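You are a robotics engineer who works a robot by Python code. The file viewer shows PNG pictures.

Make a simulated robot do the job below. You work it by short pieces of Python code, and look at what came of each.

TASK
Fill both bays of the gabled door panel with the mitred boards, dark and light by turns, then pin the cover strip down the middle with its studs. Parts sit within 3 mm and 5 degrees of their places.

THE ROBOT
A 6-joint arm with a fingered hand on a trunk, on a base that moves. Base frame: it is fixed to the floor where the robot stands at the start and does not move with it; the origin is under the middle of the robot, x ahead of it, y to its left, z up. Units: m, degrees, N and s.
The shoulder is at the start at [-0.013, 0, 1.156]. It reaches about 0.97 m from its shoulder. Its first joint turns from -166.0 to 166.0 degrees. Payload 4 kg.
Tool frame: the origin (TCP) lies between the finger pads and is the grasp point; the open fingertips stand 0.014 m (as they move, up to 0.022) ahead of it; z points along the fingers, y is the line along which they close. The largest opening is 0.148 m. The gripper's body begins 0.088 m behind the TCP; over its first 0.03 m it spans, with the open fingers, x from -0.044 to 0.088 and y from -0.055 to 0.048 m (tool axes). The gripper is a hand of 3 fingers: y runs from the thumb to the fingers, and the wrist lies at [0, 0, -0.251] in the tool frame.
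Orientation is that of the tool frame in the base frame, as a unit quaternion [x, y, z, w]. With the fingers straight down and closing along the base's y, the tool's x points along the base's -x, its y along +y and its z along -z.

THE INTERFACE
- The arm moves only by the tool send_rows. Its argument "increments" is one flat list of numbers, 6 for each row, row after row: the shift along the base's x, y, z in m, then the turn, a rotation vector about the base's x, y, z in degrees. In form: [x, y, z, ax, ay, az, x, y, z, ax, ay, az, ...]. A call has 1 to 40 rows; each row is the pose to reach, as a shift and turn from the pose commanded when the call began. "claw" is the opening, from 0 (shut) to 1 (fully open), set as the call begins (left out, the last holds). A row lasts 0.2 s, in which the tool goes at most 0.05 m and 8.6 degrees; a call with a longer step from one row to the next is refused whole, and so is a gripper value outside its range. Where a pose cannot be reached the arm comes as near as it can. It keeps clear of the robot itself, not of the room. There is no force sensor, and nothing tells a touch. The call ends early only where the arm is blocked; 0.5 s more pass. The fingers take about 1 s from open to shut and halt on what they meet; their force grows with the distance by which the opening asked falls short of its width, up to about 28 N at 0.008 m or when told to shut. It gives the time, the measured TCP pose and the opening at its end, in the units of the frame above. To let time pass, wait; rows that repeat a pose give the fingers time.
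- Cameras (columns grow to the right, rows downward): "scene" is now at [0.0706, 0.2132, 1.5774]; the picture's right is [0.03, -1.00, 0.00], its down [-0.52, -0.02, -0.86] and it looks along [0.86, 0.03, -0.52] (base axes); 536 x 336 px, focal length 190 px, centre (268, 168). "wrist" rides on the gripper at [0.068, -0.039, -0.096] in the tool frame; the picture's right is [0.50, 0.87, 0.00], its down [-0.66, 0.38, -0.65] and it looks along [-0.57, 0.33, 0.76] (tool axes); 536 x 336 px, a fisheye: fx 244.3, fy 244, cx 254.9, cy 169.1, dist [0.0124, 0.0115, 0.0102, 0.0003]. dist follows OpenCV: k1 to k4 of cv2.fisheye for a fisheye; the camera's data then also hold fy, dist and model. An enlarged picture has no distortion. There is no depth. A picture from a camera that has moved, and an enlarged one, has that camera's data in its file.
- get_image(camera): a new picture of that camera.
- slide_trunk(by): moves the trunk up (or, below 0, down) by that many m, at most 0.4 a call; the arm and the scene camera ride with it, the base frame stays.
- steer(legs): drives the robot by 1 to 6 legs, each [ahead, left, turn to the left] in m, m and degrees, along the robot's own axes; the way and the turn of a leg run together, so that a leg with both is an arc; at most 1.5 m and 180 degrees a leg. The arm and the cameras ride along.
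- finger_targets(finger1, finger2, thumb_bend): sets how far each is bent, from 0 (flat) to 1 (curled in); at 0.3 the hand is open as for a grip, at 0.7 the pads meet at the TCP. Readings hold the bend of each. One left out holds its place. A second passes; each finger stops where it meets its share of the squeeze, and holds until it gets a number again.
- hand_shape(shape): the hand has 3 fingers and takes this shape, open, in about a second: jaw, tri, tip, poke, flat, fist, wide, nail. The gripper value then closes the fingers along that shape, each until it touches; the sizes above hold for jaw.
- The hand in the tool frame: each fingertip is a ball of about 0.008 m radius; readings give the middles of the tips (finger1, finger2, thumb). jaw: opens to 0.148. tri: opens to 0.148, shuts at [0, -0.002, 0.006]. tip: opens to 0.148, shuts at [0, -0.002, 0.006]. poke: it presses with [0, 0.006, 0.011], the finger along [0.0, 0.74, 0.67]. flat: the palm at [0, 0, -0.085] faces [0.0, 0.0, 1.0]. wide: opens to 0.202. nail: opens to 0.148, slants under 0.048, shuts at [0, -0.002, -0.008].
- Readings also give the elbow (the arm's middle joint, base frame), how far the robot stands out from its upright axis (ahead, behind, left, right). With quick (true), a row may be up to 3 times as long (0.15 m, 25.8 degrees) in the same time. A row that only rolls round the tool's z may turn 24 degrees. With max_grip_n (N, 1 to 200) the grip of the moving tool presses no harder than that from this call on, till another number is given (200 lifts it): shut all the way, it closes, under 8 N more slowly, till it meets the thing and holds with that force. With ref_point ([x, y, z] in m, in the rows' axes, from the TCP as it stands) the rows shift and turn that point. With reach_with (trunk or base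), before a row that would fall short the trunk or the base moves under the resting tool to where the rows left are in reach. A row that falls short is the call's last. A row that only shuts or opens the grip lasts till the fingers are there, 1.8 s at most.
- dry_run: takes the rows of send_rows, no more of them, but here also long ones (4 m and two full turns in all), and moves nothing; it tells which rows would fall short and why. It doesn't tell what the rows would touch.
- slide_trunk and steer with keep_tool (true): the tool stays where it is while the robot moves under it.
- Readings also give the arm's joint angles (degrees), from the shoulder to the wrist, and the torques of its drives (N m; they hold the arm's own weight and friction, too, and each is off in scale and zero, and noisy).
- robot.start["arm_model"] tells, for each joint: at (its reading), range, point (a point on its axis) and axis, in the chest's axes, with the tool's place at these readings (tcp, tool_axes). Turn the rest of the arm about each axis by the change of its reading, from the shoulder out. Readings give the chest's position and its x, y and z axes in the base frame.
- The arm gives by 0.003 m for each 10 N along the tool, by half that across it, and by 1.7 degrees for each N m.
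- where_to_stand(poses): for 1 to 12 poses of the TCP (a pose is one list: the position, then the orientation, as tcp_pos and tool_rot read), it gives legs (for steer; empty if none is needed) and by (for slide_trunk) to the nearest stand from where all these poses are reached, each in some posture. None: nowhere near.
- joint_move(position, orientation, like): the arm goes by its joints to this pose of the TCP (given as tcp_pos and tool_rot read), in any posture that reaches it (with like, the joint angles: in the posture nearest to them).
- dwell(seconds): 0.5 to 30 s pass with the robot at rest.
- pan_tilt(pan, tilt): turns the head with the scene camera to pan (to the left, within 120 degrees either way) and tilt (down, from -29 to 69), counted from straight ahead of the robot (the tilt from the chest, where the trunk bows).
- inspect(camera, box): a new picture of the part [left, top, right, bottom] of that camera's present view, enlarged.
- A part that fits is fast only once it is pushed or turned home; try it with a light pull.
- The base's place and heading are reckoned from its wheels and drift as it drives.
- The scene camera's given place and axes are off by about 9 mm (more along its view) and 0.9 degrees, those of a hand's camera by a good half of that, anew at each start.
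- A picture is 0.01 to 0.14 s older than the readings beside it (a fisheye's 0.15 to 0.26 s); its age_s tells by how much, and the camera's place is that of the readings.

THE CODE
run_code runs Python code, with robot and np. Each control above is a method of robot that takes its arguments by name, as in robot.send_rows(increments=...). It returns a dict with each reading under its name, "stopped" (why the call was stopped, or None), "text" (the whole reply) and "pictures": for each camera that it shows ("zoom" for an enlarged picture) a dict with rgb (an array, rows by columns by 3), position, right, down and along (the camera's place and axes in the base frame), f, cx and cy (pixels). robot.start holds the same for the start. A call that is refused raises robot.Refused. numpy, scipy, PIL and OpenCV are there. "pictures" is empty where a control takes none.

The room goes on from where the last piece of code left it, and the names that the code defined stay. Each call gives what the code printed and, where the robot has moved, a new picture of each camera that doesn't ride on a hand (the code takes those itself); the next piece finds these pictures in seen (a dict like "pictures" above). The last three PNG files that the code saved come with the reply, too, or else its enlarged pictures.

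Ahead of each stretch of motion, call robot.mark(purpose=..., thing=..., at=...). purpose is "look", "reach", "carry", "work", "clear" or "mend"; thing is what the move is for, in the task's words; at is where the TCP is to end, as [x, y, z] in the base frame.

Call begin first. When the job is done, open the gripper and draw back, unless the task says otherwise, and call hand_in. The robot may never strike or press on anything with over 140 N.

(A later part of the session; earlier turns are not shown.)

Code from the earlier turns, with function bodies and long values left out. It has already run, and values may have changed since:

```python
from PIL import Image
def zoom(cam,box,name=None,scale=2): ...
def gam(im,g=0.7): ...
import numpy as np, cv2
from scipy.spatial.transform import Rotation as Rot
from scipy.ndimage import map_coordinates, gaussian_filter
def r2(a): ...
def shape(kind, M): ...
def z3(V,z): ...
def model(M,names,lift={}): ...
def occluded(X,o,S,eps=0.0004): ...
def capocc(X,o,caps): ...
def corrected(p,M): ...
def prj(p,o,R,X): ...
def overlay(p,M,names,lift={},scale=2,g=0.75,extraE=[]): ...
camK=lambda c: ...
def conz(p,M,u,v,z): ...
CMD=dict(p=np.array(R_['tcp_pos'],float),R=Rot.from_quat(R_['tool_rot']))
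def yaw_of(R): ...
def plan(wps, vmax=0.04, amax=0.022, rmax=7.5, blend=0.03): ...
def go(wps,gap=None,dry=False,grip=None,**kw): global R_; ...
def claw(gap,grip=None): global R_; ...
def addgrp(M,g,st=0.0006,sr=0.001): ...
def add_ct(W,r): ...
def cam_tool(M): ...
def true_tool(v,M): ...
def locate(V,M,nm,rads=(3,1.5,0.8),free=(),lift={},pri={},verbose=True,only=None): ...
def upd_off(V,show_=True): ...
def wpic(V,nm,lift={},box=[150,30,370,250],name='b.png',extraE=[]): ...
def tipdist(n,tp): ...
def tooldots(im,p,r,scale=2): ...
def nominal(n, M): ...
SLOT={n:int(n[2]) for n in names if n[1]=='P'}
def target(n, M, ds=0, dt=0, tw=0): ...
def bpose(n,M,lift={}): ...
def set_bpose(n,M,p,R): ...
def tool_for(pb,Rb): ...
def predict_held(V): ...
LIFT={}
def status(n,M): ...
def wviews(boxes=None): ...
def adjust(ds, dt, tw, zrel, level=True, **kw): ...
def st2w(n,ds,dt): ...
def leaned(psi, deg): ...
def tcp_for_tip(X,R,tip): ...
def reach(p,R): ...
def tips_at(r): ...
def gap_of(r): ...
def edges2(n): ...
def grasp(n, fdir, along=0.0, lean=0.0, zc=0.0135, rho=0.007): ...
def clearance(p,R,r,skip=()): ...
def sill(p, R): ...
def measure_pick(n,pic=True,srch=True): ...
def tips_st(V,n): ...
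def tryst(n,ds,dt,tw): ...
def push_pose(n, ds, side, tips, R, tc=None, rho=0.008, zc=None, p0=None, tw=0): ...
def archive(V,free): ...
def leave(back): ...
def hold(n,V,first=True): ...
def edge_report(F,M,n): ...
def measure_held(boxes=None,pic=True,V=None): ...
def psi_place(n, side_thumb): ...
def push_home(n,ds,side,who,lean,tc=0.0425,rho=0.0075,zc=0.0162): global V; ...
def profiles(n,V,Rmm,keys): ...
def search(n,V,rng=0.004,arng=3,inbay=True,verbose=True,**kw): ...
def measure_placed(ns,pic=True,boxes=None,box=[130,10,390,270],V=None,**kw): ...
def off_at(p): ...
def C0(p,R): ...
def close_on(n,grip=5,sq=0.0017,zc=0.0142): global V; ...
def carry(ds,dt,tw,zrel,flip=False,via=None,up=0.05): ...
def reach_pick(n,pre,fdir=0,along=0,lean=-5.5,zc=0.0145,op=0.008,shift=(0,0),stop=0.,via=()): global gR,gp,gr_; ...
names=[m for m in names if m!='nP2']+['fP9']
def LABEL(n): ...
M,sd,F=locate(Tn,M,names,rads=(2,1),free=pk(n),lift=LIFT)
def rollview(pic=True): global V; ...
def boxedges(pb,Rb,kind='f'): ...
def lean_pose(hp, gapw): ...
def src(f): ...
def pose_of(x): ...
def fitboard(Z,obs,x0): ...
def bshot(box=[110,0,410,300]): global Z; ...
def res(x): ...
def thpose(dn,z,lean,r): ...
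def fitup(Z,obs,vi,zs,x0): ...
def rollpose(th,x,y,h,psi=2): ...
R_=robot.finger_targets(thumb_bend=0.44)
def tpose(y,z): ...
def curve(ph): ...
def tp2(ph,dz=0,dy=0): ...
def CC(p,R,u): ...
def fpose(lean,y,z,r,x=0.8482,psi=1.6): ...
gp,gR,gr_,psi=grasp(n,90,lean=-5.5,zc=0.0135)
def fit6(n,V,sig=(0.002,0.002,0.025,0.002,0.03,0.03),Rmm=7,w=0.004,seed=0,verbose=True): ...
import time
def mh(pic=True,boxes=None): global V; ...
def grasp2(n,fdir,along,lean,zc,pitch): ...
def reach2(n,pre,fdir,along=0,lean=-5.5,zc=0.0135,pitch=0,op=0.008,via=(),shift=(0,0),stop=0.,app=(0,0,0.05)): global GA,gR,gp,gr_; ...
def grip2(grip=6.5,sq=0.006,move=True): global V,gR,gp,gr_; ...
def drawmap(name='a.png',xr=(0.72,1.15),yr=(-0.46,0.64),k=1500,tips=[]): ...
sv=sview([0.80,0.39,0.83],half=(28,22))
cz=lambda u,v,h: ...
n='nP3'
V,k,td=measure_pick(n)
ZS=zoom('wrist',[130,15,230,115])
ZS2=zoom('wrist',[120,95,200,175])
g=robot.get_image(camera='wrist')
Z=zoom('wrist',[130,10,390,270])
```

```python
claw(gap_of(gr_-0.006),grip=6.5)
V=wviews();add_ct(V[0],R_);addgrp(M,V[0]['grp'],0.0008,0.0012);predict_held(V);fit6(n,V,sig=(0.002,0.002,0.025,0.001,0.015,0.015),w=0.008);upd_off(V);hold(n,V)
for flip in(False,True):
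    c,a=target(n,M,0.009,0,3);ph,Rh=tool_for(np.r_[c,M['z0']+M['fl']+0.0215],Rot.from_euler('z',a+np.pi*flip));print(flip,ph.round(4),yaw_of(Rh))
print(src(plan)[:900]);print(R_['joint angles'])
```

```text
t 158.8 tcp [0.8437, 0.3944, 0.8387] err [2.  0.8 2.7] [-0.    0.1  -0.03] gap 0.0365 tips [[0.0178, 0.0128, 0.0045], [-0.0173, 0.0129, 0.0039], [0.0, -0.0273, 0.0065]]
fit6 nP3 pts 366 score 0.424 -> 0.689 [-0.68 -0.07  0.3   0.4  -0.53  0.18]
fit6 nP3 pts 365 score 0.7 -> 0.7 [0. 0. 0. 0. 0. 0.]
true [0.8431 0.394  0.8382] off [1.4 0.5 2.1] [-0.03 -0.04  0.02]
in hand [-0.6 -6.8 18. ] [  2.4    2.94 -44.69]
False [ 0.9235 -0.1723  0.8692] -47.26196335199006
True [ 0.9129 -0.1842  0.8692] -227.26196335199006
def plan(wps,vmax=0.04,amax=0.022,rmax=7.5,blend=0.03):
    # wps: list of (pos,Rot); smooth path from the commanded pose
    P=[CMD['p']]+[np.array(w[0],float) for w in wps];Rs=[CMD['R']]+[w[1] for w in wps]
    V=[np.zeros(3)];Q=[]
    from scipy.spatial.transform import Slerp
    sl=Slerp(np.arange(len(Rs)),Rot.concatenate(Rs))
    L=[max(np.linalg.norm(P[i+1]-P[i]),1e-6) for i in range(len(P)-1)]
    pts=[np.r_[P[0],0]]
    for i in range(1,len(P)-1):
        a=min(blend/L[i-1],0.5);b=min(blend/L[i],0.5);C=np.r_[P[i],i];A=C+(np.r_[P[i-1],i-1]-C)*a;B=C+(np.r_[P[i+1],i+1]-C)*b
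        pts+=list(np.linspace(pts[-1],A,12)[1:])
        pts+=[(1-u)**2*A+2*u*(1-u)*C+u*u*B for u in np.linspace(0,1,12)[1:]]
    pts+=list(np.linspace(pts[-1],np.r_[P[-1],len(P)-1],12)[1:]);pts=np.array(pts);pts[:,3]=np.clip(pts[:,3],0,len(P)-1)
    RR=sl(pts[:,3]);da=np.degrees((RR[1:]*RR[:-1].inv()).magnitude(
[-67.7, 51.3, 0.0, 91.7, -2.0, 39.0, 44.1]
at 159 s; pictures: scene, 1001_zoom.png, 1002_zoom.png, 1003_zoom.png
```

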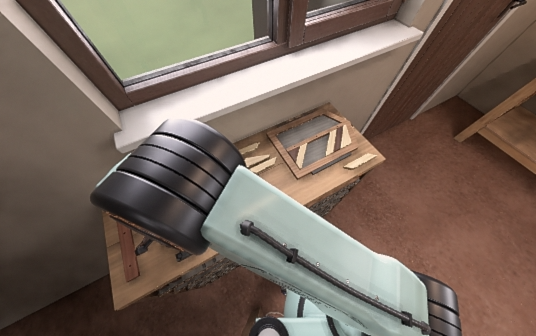

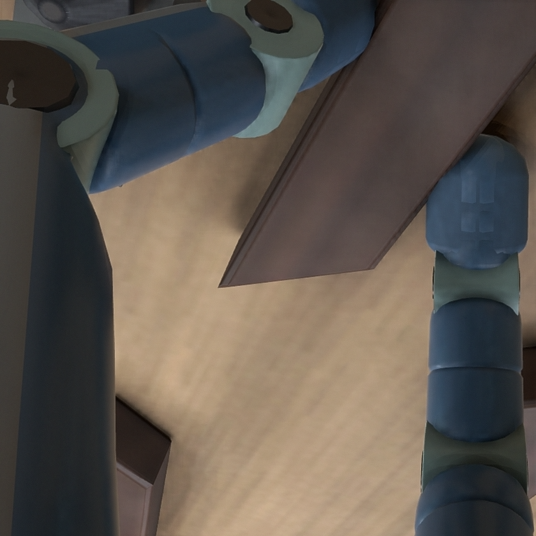

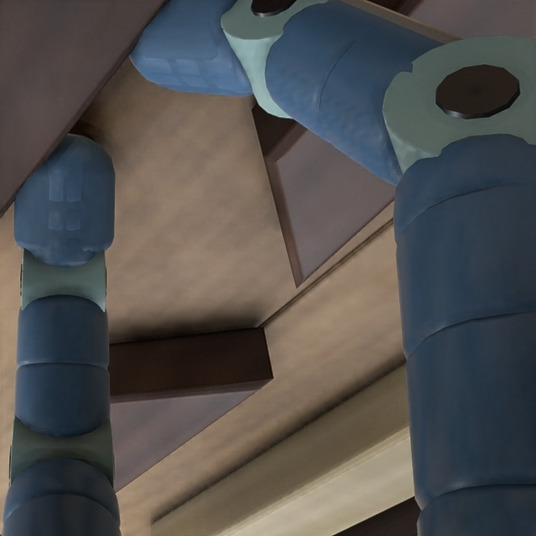

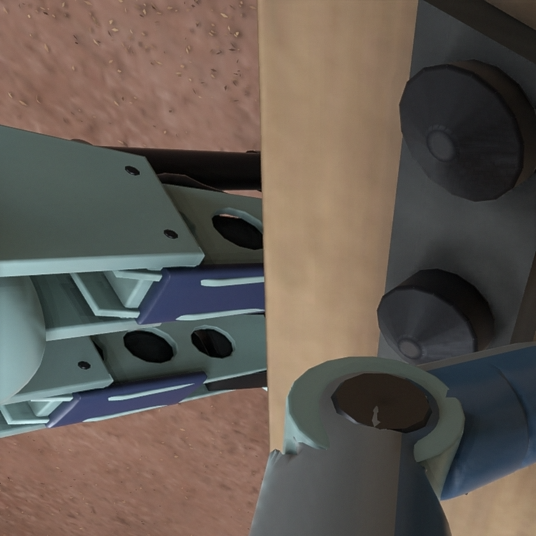

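```python
def grip2(grip=6.5,sq=0.006,move=True):
    global gp,gR,gr_,V
    n=GA[0];gp,gR,gr_,psi=grasp2(*GA);pt,Rt=true_tool(V[0],M);d=gp-pt;tp=pt+Rt.apply(R_['fingertips']);d[2]=M['z0']+GA[4]-(tp[:2,2].mean()+tp[2,2])/2
    ax=Rt.apply([1,0,0]);d-=ax*(ax@d)*(1 if n[1]!='T' else 0);print('centre by',(d*1e3).round(1));g_=gap_of(gr_-sq)
    if move and (abs(d[2])>0.0015 or np.linalg.norm(d[:2])>0.003): go([(CMD['p']+d,CMD['R'])],gap=g_,grip=grip,vmax=0.006,amax=0.012)
    claw(g_,grip=grip)
    V=wviews();add_ct(V[0],R_);M.update(locate(V,M,names,lift=LIFT,only=lambda t:not t.startswith(n),verbose=False)[0])
    for k in('.z','.gx','.gy'):M[n+k]=0
    fit6(n,V,sig=(0.002,0.002,0.025,0.001,0.015,0.015),w=0.008)
    pt,Rt=upd_off(V);tp=pt+Rt.apply(R_['fingertips']);td=tipdist(n,tp);print('tip heights',((tp[:,2]-M['z0'])*1e3).round(1),'to side',td,'z',round(M[n+'.z']*1e3,1))
    hold(n,V);wpic(V,names,LIFT,box=[130,10,390,270]);assert td.max()<9.5
carry(0.0095,0,3.3,0.0215,flip=True,via=[(np.array([0.875,0.12,0.895]),leaned(-160,-5.5))],up=0.045)
st=mh()
```

```text
to [ 0.9129 -0.1847  0.8692] -227.6 sill [0.18, 0.181]
t 163.9 tcp [0.9117, -0.1848, 0.8691] err [-1.2  0.9  1.1] [0.03 0.24 0.12] gap 0.036 tips [[0.0169, 0.0134, 0.0044], [-0.0173, 0.0129, 0.0039], [0.0, -0.0273, 0.0065]]
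fit6 nP3 pts 366 score 0.452 -> 0.657 [ 0.13  0.24 -0.54  0.01 -0.48 -0.19]
fit6 nP3 pts 365 score 0.666 -> 0.666 [0. 0. 0. 0. 0. 0.]
true [ 0.9134 -0.188   0.8686] off [ 0.5 -2.4  0.6] [ 0.12  0.18 -0.02]
in hand [-0.7 -7.  18. ] [  2.84   3.18 -45.22]
nP3 ds 12.58 dt -0.55 twist 3.86 | gap stile 1.77 outer 2.86 | above floor 20.88 slope s 0.05 t 0.66 | to nZ0 (in,out) [14.1   5.11]
tips s [114.6  88.7  75. ] t [51.2 73.4 31.8] over floor [33.  33.9 33.7]
at 164 s; pictures: scene, b.png
```

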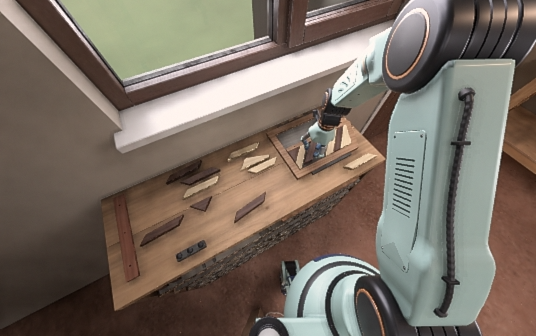

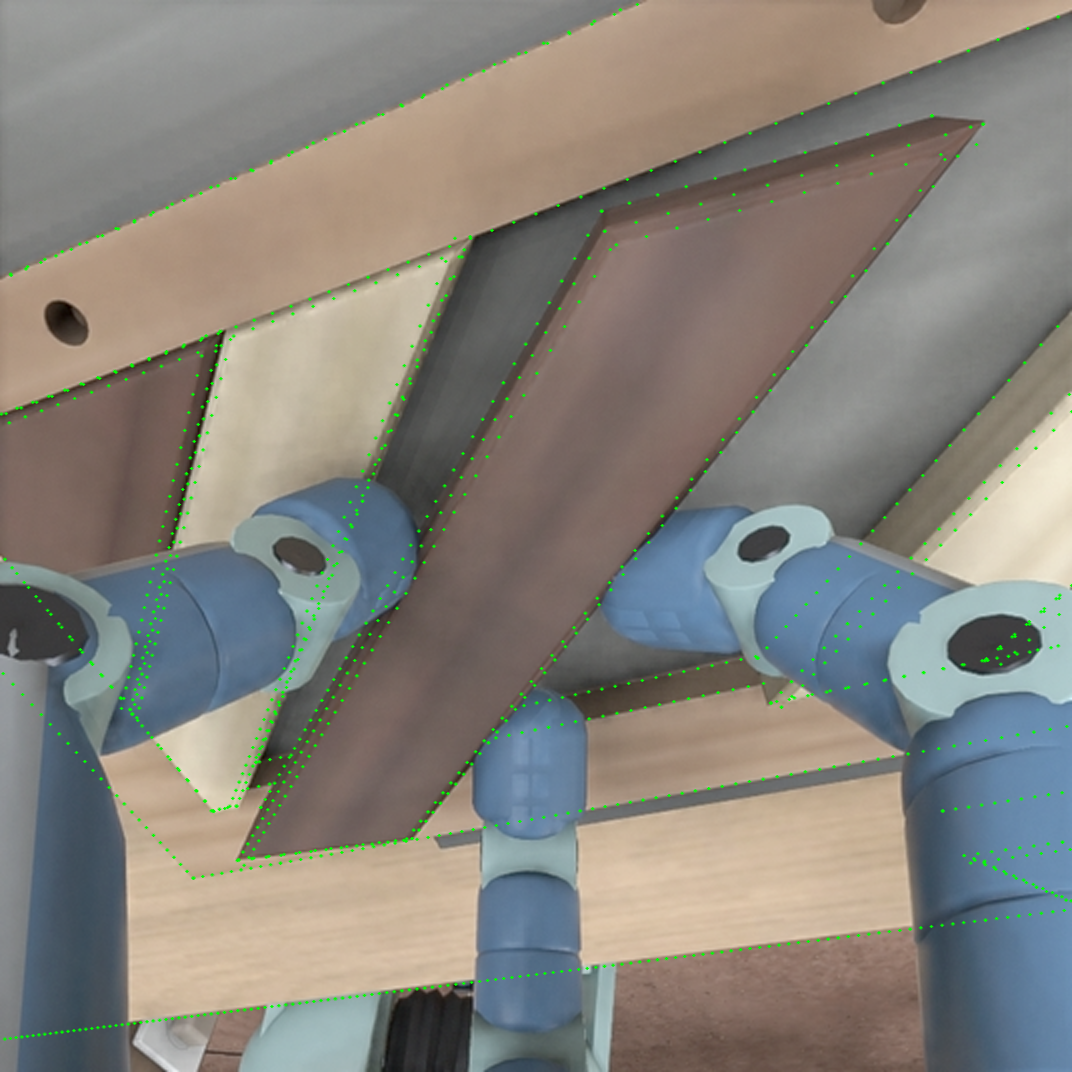

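```python
adjust(0.0115,0.0002,3.8,0.0148,level=False)
st=mh()
```

```text
move [-0.76  1.06 -6.08] [0.   0.   0.06]
t 164.7 tcp [0.9121, -0.184, 0.8624] err [0.  0.6 0.5] [-0.01  0.13  0.16] gap 0.036 tips [[0.0169, 0.0134, 0.0044], [-0.0168, 0.013, 0.0038], [0.0, -0.0273, 0.0065]]
fit6 nP3 pts 375 score 0.531 -> 0.651 [-0.16 -0.21  0.22  0.18 -0.39 -0.18]
fit6 nP3 pts 377 score 0.658 -> 0.658 [0. 0. 0. 0. 0. 0.]
true [ 0.9136 -0.1863  0.8634] off [ 1.5 -1.7  1.4] [ 0.02  0.07 -0.01]
in hand [-0.7 -6.8 17.8] [  3.23   3.36 -44.98]
nP3 ds 11.13 dt -0.59 twist 3.57 | gap stile 1.56 outer 2.75 | above floor 15.84 slope s 0.33 t 0.94 | to nZ0 (in,out) [12.77  4.46]
tips s [113.   87.5  73.3] t [50.9 73.  31.6] over floor [27.8 28.7 28.5]
at 165 s; pictures: scene, b.png
```

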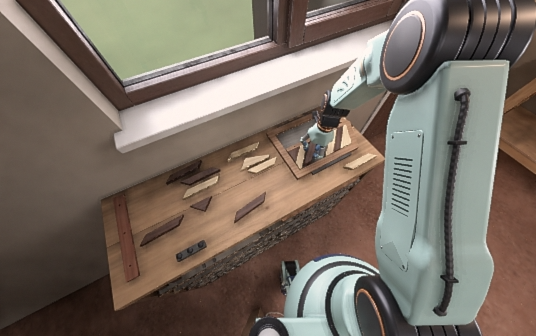

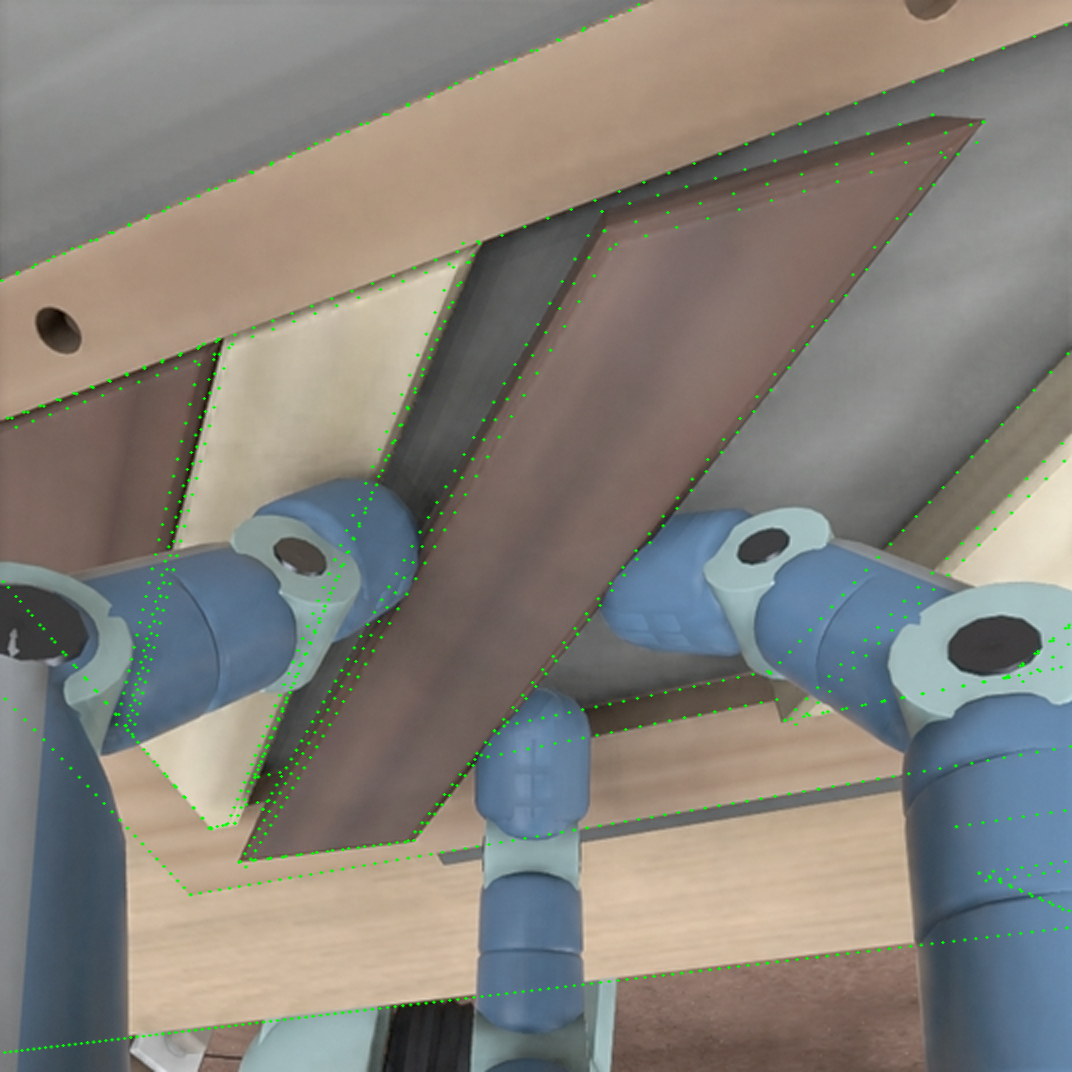

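```python
Z1=zoom('wrist',[255,15,385,95]);Z1['cam']='wrist';Z1['grp']=V[0]['grp'];Image.fromarray(overlay(Z1,M,names,LIFT,scale=2,g=0.5)).save('z.png')
pb,Rb=bpose(n,M);Vn=(shape('P',M)*[1,-1])[::-1];o,Rc1=corrected(Z1,M);print(prj(Z1,o,Rc1,pb+Rb.apply(z3(Vn,0.0011)))*2,prj(Z1,o,Rc1,pb+Rb.apply(z3(Vn,M['tb'])))*2,M['tb'])
```

```text
[[ 853.2032665   282.9723706 ]
 [ 185.16509393  478.44469514]
 [-500.09651073 1686.3110496 ]
 [-171.64172353 1641.03691499]] [[ 956.03727801  297.72804393]
 [ 190.16768522  517.5143757 ]
 [-545.66326947 1792.23735924]
 [-195.30209714 1749.34521915]] 0.01562542162863257
at 165 s; pictures: z.png
```

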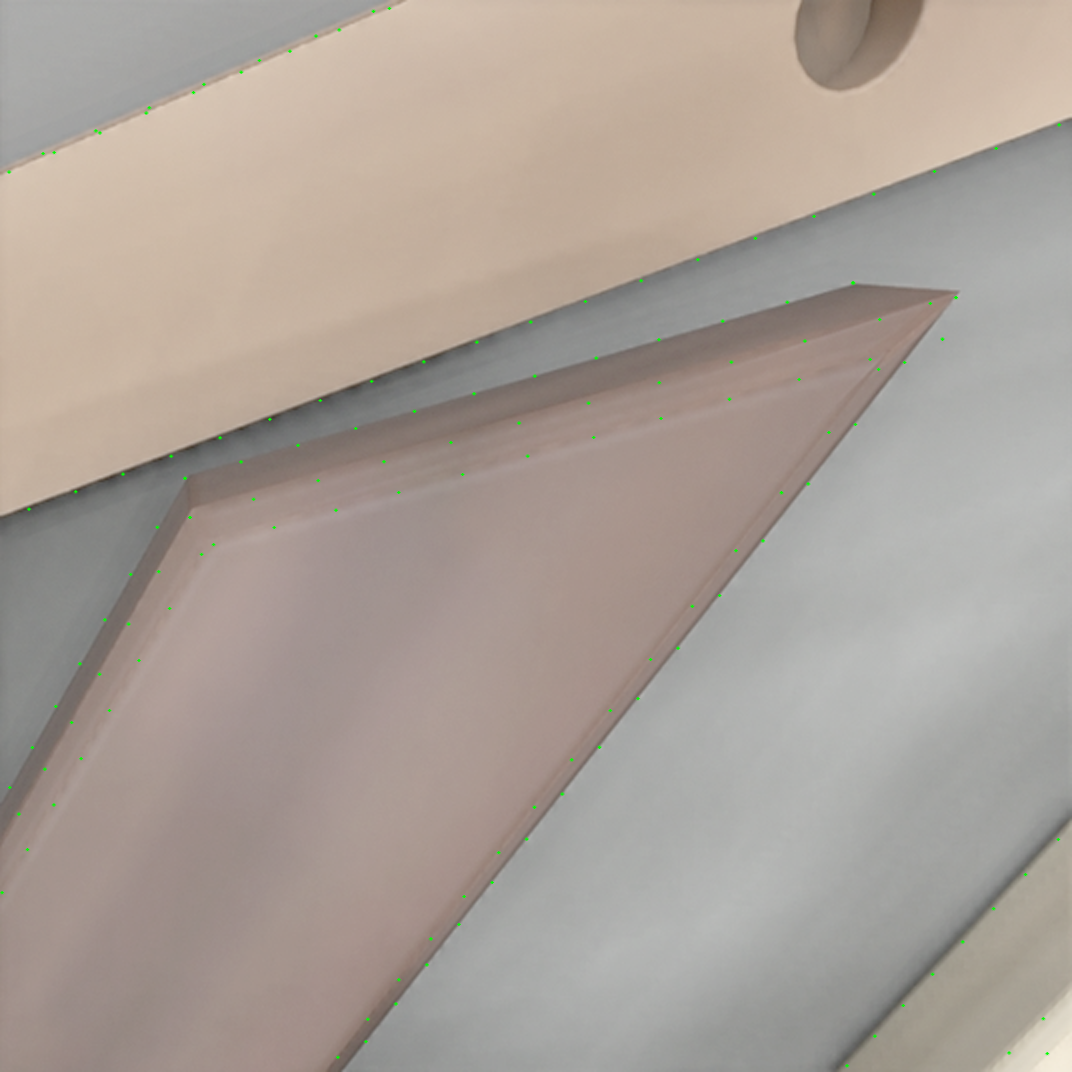

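```python
claw(gap_of(0.034))
V=measure_placed([n],rng=0.005);tips_st(V,n)
```

```text
t 165.7 tcp [0.9121, -0.1841, 0.8625] err [0.  0.5 0.6] [-0.01  0.13  0.16] gap 0.0536 tips [[0.0305, 0.0171, 0.0054], [-0.031, 0.0163, 0.0049], [0.0003, -0.0347, 0.0052]]
search nP3 score 0.55 bg 0.16 [-0.9  0.6 -0.3]
nP3 ds 10.49 dt 0.33 twist 3.87 | gap stile 2.65 outer 1.99 | above floor -0.00 slope s 0.00 t -0.00 | to nZ0 (in,out) [13.25  4.24]
true [ 0.9133 -0.1864  0.8626] off [ 1.2 -1.8  0.7] [-0.    0.08 -0.03]
tips s [125.6  79.   68.8] t [44.9 85.1 26.2] over floor [25.7 26.7 29.5]
at 166 s; pictures: scene, b.png
```

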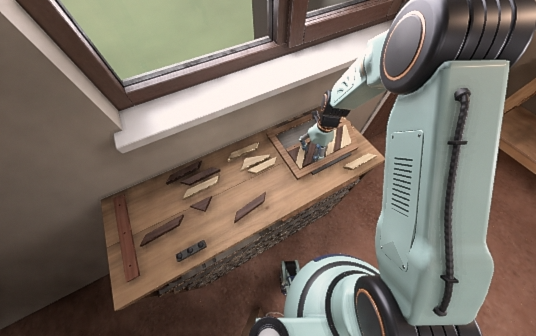

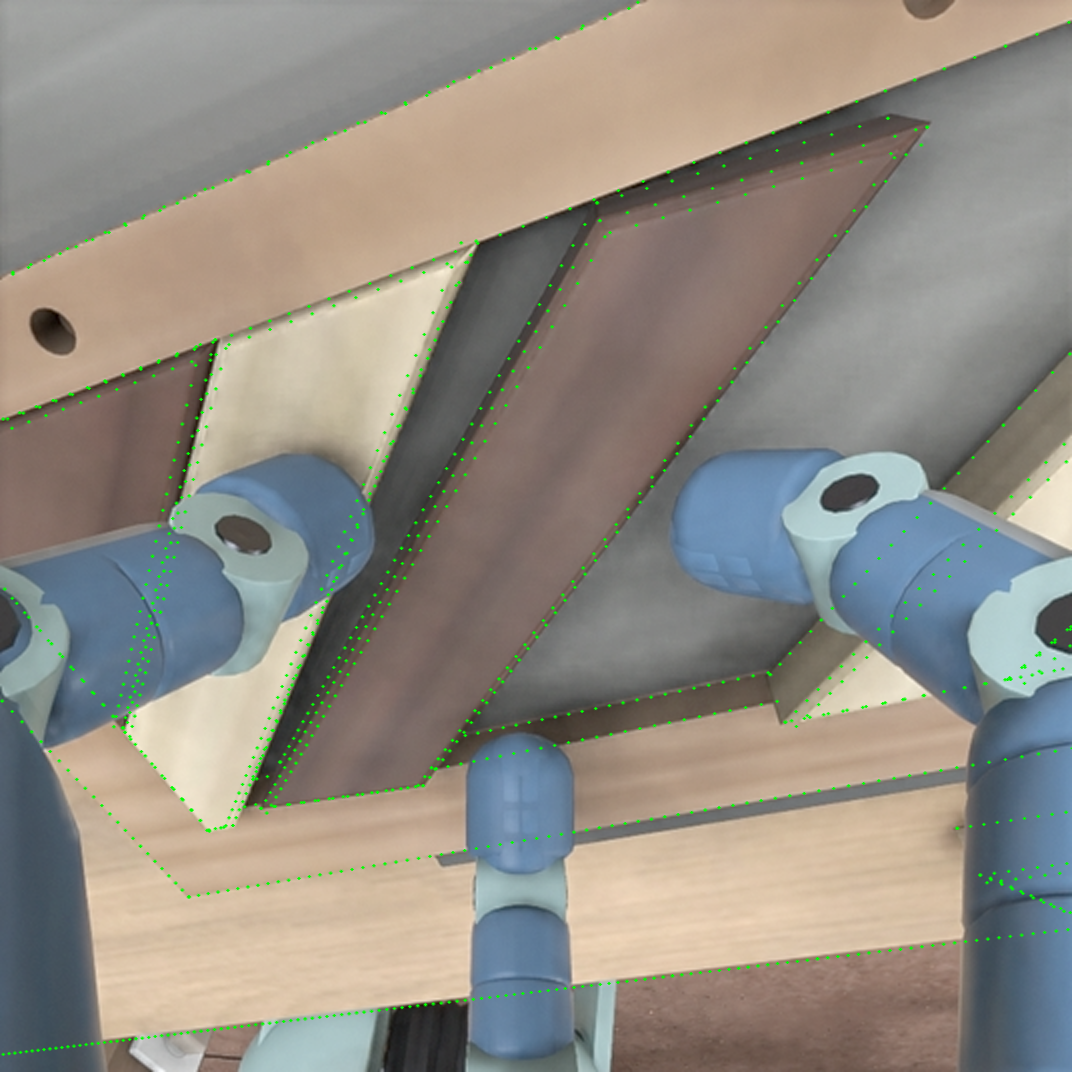

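```python
push_home(n,-0.0010,+1,'fingers',14,tc=0.0525,rho=0.008)
```

```text
nP3 ds 10.49 dt 0.33 twist 3.87 | gap stile 2.65 outer 1.99 | above floor -0.00 slope s 0.00 t -0.00 | to nZ0 (in,out) [13.25  4.24]
end tips over floor [15.9 16.5 28.6] sill [0.197, 0.202] [0.195, 0.2]
t 168.0 tcp [0.9219, -0.1804, 0.8557] err [-0.9  1.1  0.9] [-0.07  0.21 -0.16] gap 0.0539 tips [[0.0305, 0.0171, 0.0054], [-0.031, 0.0163, 0.0049], [0.0003, -0.0347, 0.0052]]
search nP3 score 0.57 bg 0.16 [ 0.3  0.  -0.3]
nP3 ds -0.59 dt -0.69 twist 0.18 | gap stile -0.28 outer 1.11 | above floor -0.00 slope s 0.00 t -0.00 | to nZ0 (in,out) [1.25 0.82]
true [ 0.924  -0.1829  0.8559] off [ 1.1 -1.5  1.1] [-0.19  0.26 -0.28]
tips s [120.9  76.8  64.1] t [31.3 74.1 16.8] over floor [16.4 17.  28.9]
tips to side [ 8.4  7.7 14.7]
at 168 s; pictures: scene, b.png
```

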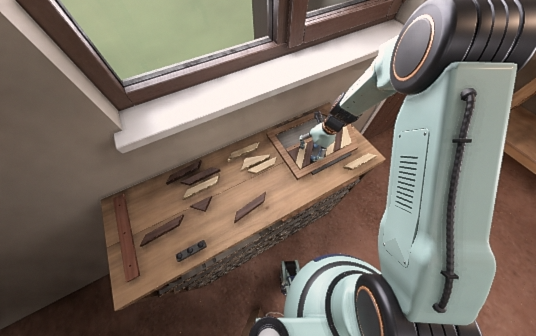

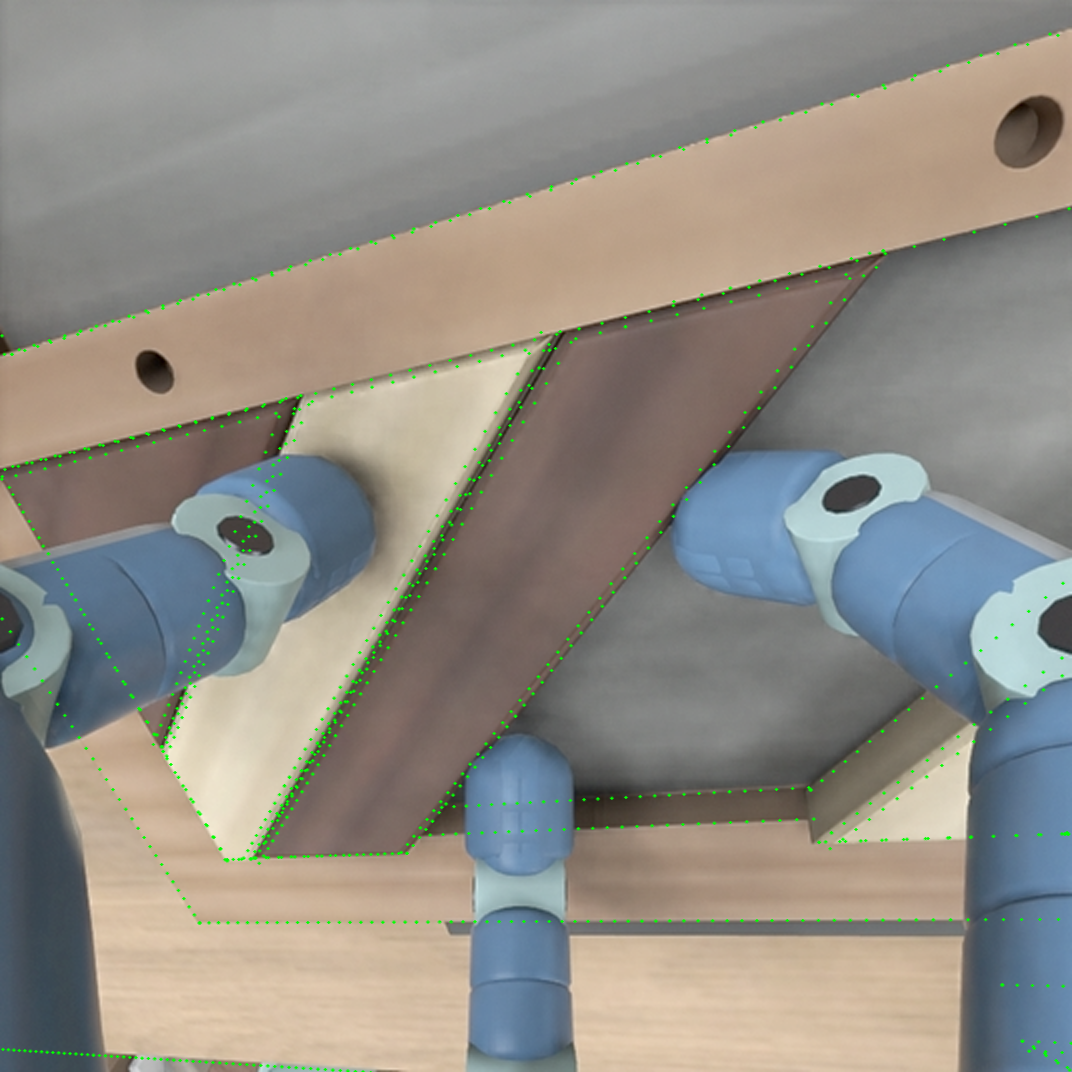

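```python
Z=zoom('wrist',[130,10,390,270]);Z['cam']='wrist';Z['grp']=V[0]['grp']
for u,v in((155,371),(1028,131)):
    X=conz(Z,M,u/2,v/2,M['z0']+M['sh']);print(X.round(4),(((X[:2]-[M['px'],M['py']])@r2(M['pa']))*1e3).round(1))
print(np.linalg.norm(conz(Z,M,1003/2,158/2,M['z0']+M['sh'])-conz(Z,M,1053/2,104/2,M['z0']+M['sh'])))
n='nP4'
reach2(n,leave(st2w('nP3',1,1)/2**.5),180,lean=-5.5,zc=0.0136,op=0.007,app=(0,0,0.045))
V,k,td=measure_pick(n)
```

```text
[ 0.9734 -0.1334  0.8475] [39.8  0.3]
[ 0.9754 -0.2481  0.8475] [154.5   0.3]
0.0056993297990951194
[ 0.7807 -0.3456  0.839 ] 0.0276 -269.3 ([('nP4', [10.5, 10.5, 14.0])], array([11.3, 11.3, 16.3])) sill [0.327, 0.33]
t 170.8 tcp [0.7831, -0.346, 0.8396] err [1.7 0.4 1.8] [ 0.21  0.07 -0.06] gap 0.055 tips [[0.0305, 0.0171, 0.0054], [-0.031, 0.0163, 0.0049], [-0.0002, -0.0347, 0.0062]]
nP4 pts 238 med 0.06 moved [ 0.13  0.64 -0.05]
true [ 0.7819 -0.3482  0.8402] off [ 0.6 -1.8  2.4] [0.32 0.07 0.02]
tip heights [12.8 13.7 17. ] to side [ 9.3  8.6 15.2]
at 171 s; pictures: scene, b.png
```

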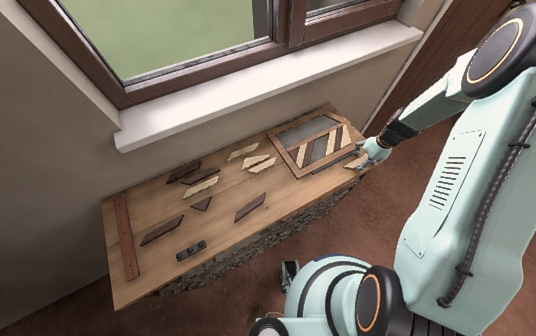

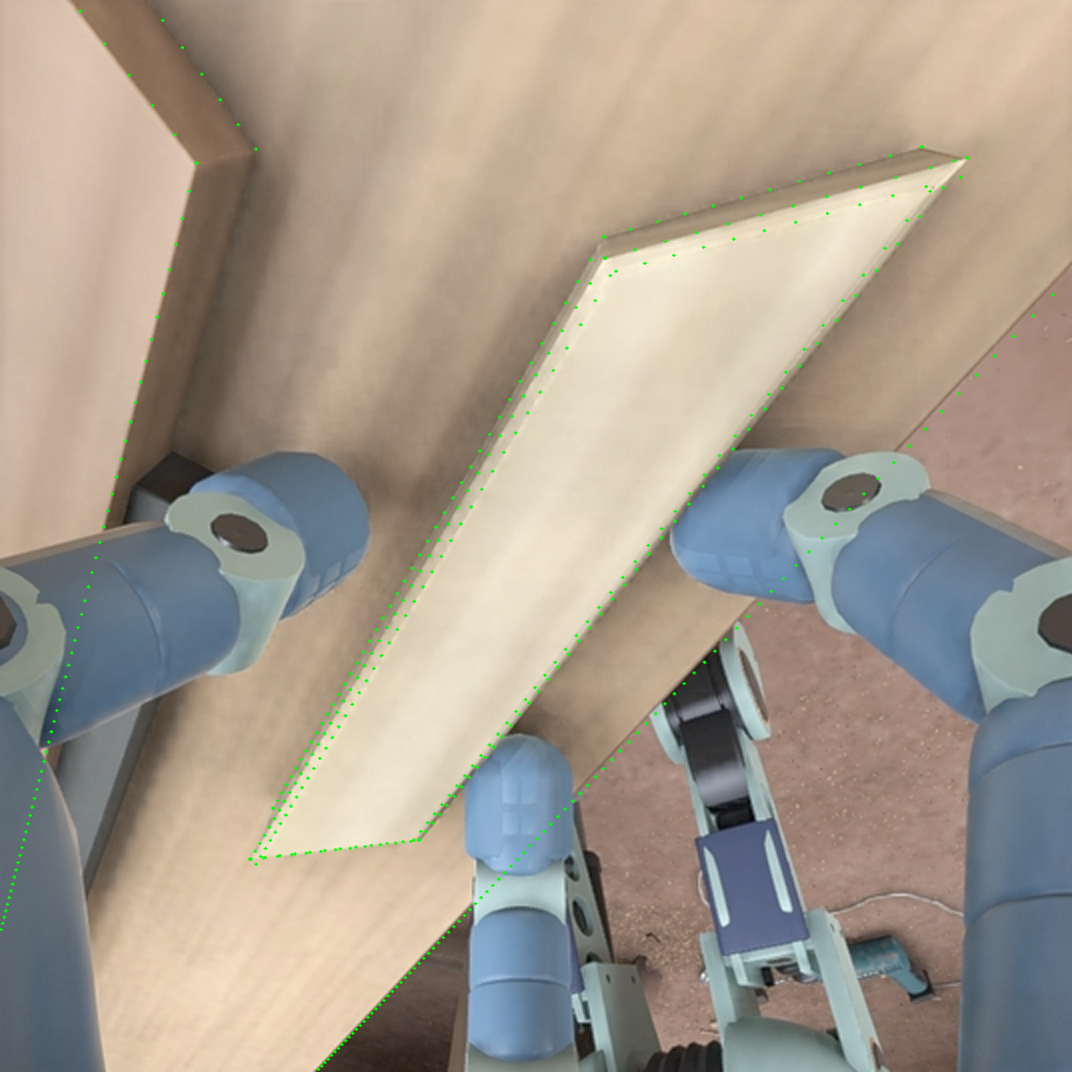

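```python
grip2()
fl=[abs(((yaw_of(tool_for(np.r_[target(n,M)[0],0.85],Rot.from_euler('z',M['pa']+np.pi*f))[1])+225+180)%360)-180)<20 for f in(0,1)];print(fl)
carry(0.0062,0,2.8,0.0215,flip=fl[1],up=0.045)
st=mh()
```

```text
centre by [-1.  -0.  -1.5]
t 171.5 tcp [0.7824, -0.3449, 0.8387] err [2.1 1.5 2.4] [0.21 0.07 0.02] gap 0.0358 tips [[0.0224, 0.0139, 0.0054], [-0.0218, 0.0142, 0.0058], [0.0001, -0.0275, 0.0063]]
t 172.0 tcp [0.7823, -0.3448, 0.8387] err [2.  1.6 2.4] [0.21 0.07 0.02] gap 0.0355 tips [[0.0182, 0.0121, 0.0035], [-0.0177, 0.0129, 0.0036], [-0.0005, -0.0258, 0.006]]
fit6 nP4 pts 355 score 0.35 -> 0.563 [ 1.2  -0.2   0.94  1.4   0.85 -0.58]
fit6 nP4 pts 353 score 0.576 -> 0.575 [-0.01  0.01  0.   -0.01 -0.01 -0.  ]
true [ 0.7812 -0.3478  0.8383] off [ 0.9 -1.4  2. ] [0.22 0.03 0.08]
tip heights [13.2 13.2 14.4] to side [6.7 7.  4.3] z 1.4
in hand [-2.6 -6.7 17.3] [ -2.76  -3.81 135.93]
[np.True_, np.False_]
to [ 0.9148 -0.2227  0.8683] -227.7 sill [0.18, 0.181]
t 174.7 tcp [0.915, -0.2223, 0.869] err [0.1 1.3 1.9] [ 0.1  -0.08  0.2 ] gap 0.035 tips [[0.0172, 0.0133, 0.0037], [-0.0176, 0.0132, 0.0039], [-0.0005, -0.0258, 0.006]]
fit6 nP4 pts 359 score 0.433 -> 0.707 [ 0.11  0.31 -0.68 -0.07 -0.07 -0.11]
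fit6 nP4 pts 359 score 0.712 -> 0.712 [0. 0. 0. 0. 0. 0.]
true [ 0.9159 -0.2248  0.8689] off [ 0.9 -1.1  1.7] [0.08 0.08 0.1 ]
in hand [-2.7 -7.  17.4] [ -2.78  -3.96 135.26]
nP4 ds 7.95 dt -1.12 twist 3.38 | gap stile 0.93 outer 3.17 | above floor 21.96 slope s 0.02 t 0.16 | to nP3 (in,out) [9.56 2.13]
tips s [151.5 125.4 112.4] t [49.  72.  31.4] over floor [33.6 34.  34.8]
at 175 s; pictures: scene, b.png
```

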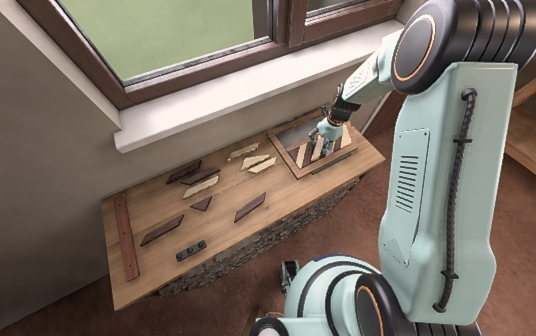

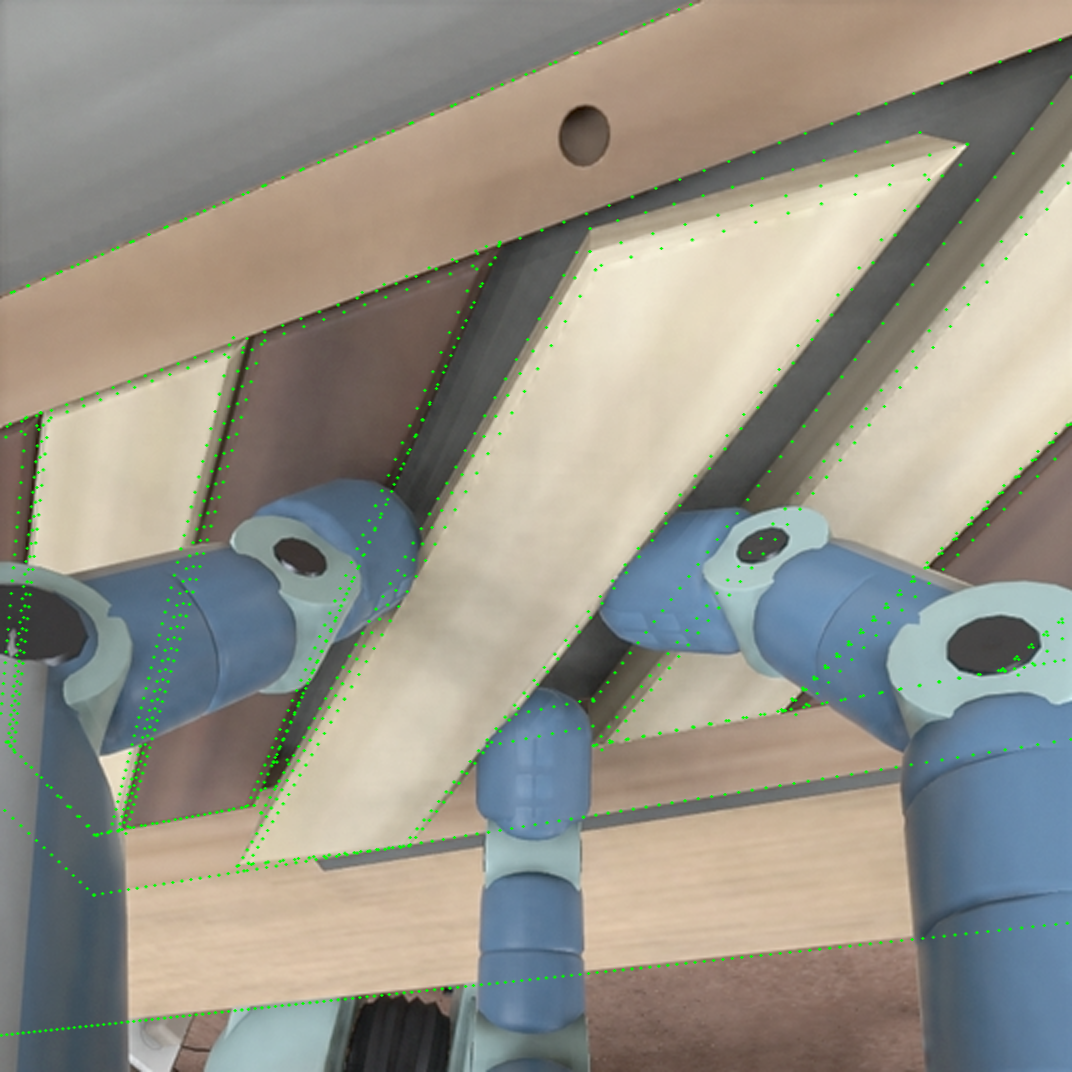

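```python
adjust(0.0068,0.0003,2.9,0.0142,level=False)
st=mh()
```

```text
move [-1.38  1.09 -7.76] [0.   0.   0.48]
t 175.6 tcp [0.9132, -0.2206, 0.8607] err [-0.4  1.9  1.3] [0.14 0.01 0.2 ] gap 0.0349 tips [[0.0172, 0.0133, 0.0037], [-0.0176, 0.0132, 0.0039], [-0.0005, -0.0258, 0.006]]
fit6 nP4 pts 360 score 0.481 -> 0.695 [ 0.11  0.04  0.36 -0.35  0.34  0.74]
fit6 nP4 pts 362 score 0.7 -> 0.7 [0. 0. 0. 0. 0. 0.]
true [ 0.9142 -0.2222  0.8609] off [0.6 0.3 1.5] [0.12 0.07 0.16]
in hand [-2.7 -7.1 17.7] [ -2.49  -3.2  135.58]
nP4 ds 5.27 dt 0.48 twist 2.49 | gap stile 2.06 outer 1.10 | above floor 13.61 slope s -0.74 t -0.20 | to nP3 (in,out) [7.97 2.6 ]
tips s [148.9 123.  109.6] t [50.5 73.7 33.2] over floor [25.6 26.  26.8]
at 176 s; pictures: scene, b.png
```

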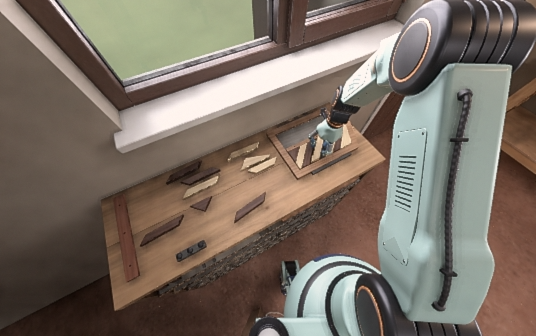

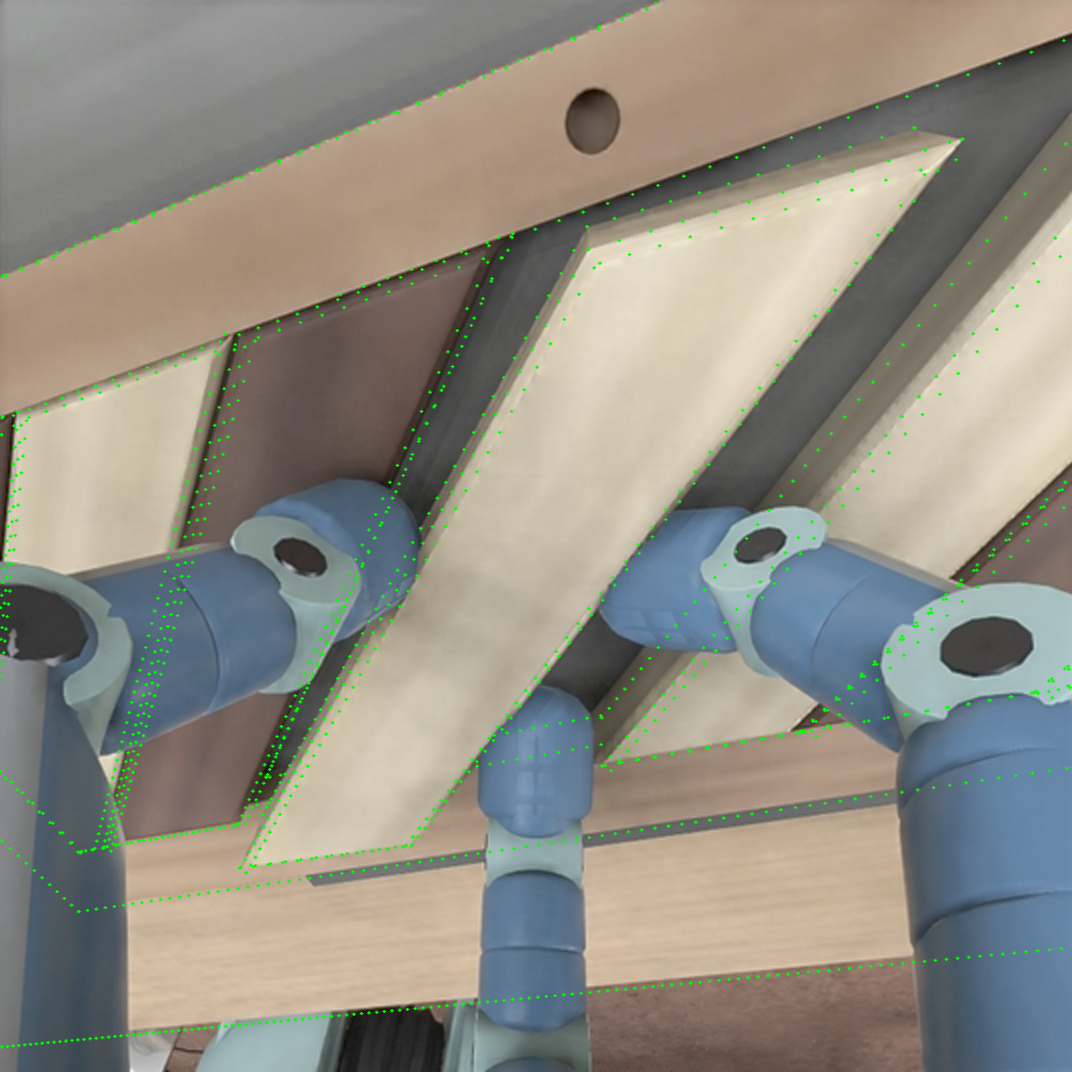

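```python
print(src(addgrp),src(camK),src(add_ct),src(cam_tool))
from scipy.ndimage import gaussian_filter1d
def cprof(V,Rmm,only):
    E,S=model(M,names,LIFT);ks=camK(V[0]['grp']);AA=np.array([e[0] for e in E]);BB=np.array([e[1] for e in E]);LL=np.linalg.norm(BB-AA,axis=1)
    cnt=np.where([only(e[2]) and not e[2].startswith('bench') for e in E],(LL/0.003).astype(int),0);ii=np.repeat(np.arange(len(E)),cnt)
    uu=np.concatenate([np.linspace(0.003/L,1-0.003/L,c) for L,c in zip(LL,cnt)]);X0=AA[ii]+(BB-AA)[ii]*uu[:,None];D0=((BB-AA)/LL[:,None])[ii];o,_=corrected(V[0],M)
    ok=(np.linalg.norm(X0-o,axis=1)<0.3);X0,D0,ii=X0[ok],D0[ok],ii[ok];ok=~occluded(X0,o,S)&~capocc(X0,o,V[0]['caps'])
    for k in np.where(ok)[0]:
        nm,tag=E[ii[k]][2].split(':');d=D0[k]
        if nm[0] in 'nf' and tag[0] in 'tc':
            ok[k]=(-(X0[k]-o)@np.array([d[1],-d[0],1.])>0)==(tag[0]=='t')
    X0,D0=X0[ok],D0[ok];offs=np.arange(-Rmm,Rmm+1e-6,0.1);PR=[];JJ=[]
    for p in V:
        o,R=corrected(p,M);h,w=p['rgb'].shape[:2]
        if '_l' not in p: p['_l']=[gaussian_filter(np.log(p['rgb'][...,c].astype(float)+20),0.7) for c in range(3)]
        uv=prj(p,o,R,X0);ok=(uv[:,0]>15)&(uv[:,0]<w-15)&(uv[:,1]>15)&(uv[:,1]<h-15)&((X0-o)@R[:,2]>0.02)
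        if not ok.any(): continue
        X,d,uv=X0[ok],D0[ok],uv[ok];tg=prj(p,o,R,X+d*1e-3)-uv;tg/=np.linalg.norm(tg,axis=1)[:,None];nn=np.c_[-tg[:,1],tg[:,0]];sc=p['f']/((X-o)@R[:,2])/1000;J=[]
        for k in ks:
            N=dict(M);N[k]+=1e-5;J.append(((prj(p,*corrected(p,N),X)-uv)*nn).sum(1)/sc/1e-5)
        Pp=uv[:,None,:]+nn[:,None,:]*(offs[None,:]*sc[:,None])[...,None];G=0;cols=[]
        for c in range(3):
            pr=sum(map_coordinates(p['_l'][c],[Pp[...,1]+a*tg[:,None,1]-.5,Pp[...,0]+a*tg[:,None,0]-.5],order=1,mode='nearest') for a in(-3,-1,1,3))/4
            G=G+np.gradient(pr,0.1,axis=1)**2/3;cols.append(pr)
        G=np.sqrt(np.sqrt(G));G[cols[2]>cols[0]+0.15]=0;PR.append(G);JJ.append(np.array(J).T)
    return np.vstack(PR),np.vstack(JJ),offs
def camfit(V,only=lambda t:True,verbose=True,seed=0):
    g=V[0]['grp'];addgrp(M,g,0.0015,0.0015);ks=camK(g);sig=np.array([0.002]*3+[0.002]*3);rng=np.random.default_rng(seed)
    PR,J,offs=cprof(V,6,only);ar=np.arange(len(PR));xc=np.array([M[k] for k in ks])
    def score(D,P_):
        u=np.clip((D@J.T-offs[0])/0.1,0,len(offs)-1.001);i=u.astype(int);f=u-i
        return (P_[ar[None],i]*(1-f)+P_[ar[None],i+1]*f).mean(1)-0.004*(((D+xc)/sig)**2).sum(1)
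    L=np.linalg.cholesky(np.linalg.inv(J.T@J/len(J)+np.diag(1/sig**2)*0.1))
    D=rng.normal(size=(3000,6))*[0.0016,0.0016,0.0012,0.0008,0.0008,0.0008]-xc
    for sm,st,keep in((4,0.3,120),(2.5,0.18,50),(1.5,0.1,25),(0.8,0.05,12),(0.5,0.025,5),(0.5,0.012,2)):
        P_=gaussian_filter1d(PR,sm,axis=1);s=score(D,P_);D=D[np.argsort(-s)[:keep]]
        for rep_ in range(10):
            E_=(D[:,None]+rng.normal(size=(len(D),10,6))@L.T*st*0.6);E_[:,0]=D;s=score(E_.reshape(-1,6),P_).reshape(len(D),10);D=E_[np.arange(len(D)),s.argmax(1)]
    s=score(D,P_);d=D[s.argmax()];s0=score(np.zeros((1,6)),P_)[0]
    for k,v in zip(ks,d):M[k]+=v
    if verbose:print('camfit pts',len(PR),'score',round(s0,3),'->',round(s.max(),3),(np.array([M[k] for k in ks])*[1e3,1e3,1e3,57.3,57.3,57.3]).round(2))
t0=time.time();camfit(V,lambda t:not t.startswith(n));print(time.time()-t0);predict_held(V);upd_off(V);status(n,M);wpic(V,names,LIFT,box=[130,10,390,270]);0
```

```text
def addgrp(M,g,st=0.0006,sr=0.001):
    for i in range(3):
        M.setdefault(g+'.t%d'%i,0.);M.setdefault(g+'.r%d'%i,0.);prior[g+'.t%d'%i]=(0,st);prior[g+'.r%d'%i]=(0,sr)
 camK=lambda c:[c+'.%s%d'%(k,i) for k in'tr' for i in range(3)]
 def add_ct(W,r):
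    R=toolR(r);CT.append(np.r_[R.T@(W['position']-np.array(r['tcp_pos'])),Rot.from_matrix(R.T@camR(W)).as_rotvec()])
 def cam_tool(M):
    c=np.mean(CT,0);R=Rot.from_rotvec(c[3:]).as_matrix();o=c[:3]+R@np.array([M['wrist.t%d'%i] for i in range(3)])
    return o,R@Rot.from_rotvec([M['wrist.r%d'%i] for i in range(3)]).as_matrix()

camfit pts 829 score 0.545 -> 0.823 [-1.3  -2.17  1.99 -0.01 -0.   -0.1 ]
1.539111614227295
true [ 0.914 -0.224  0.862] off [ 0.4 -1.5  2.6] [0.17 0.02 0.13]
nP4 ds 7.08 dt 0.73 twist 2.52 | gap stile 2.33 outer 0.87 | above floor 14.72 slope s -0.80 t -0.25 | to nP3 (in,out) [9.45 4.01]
at 176 s; pictures: b.png
```

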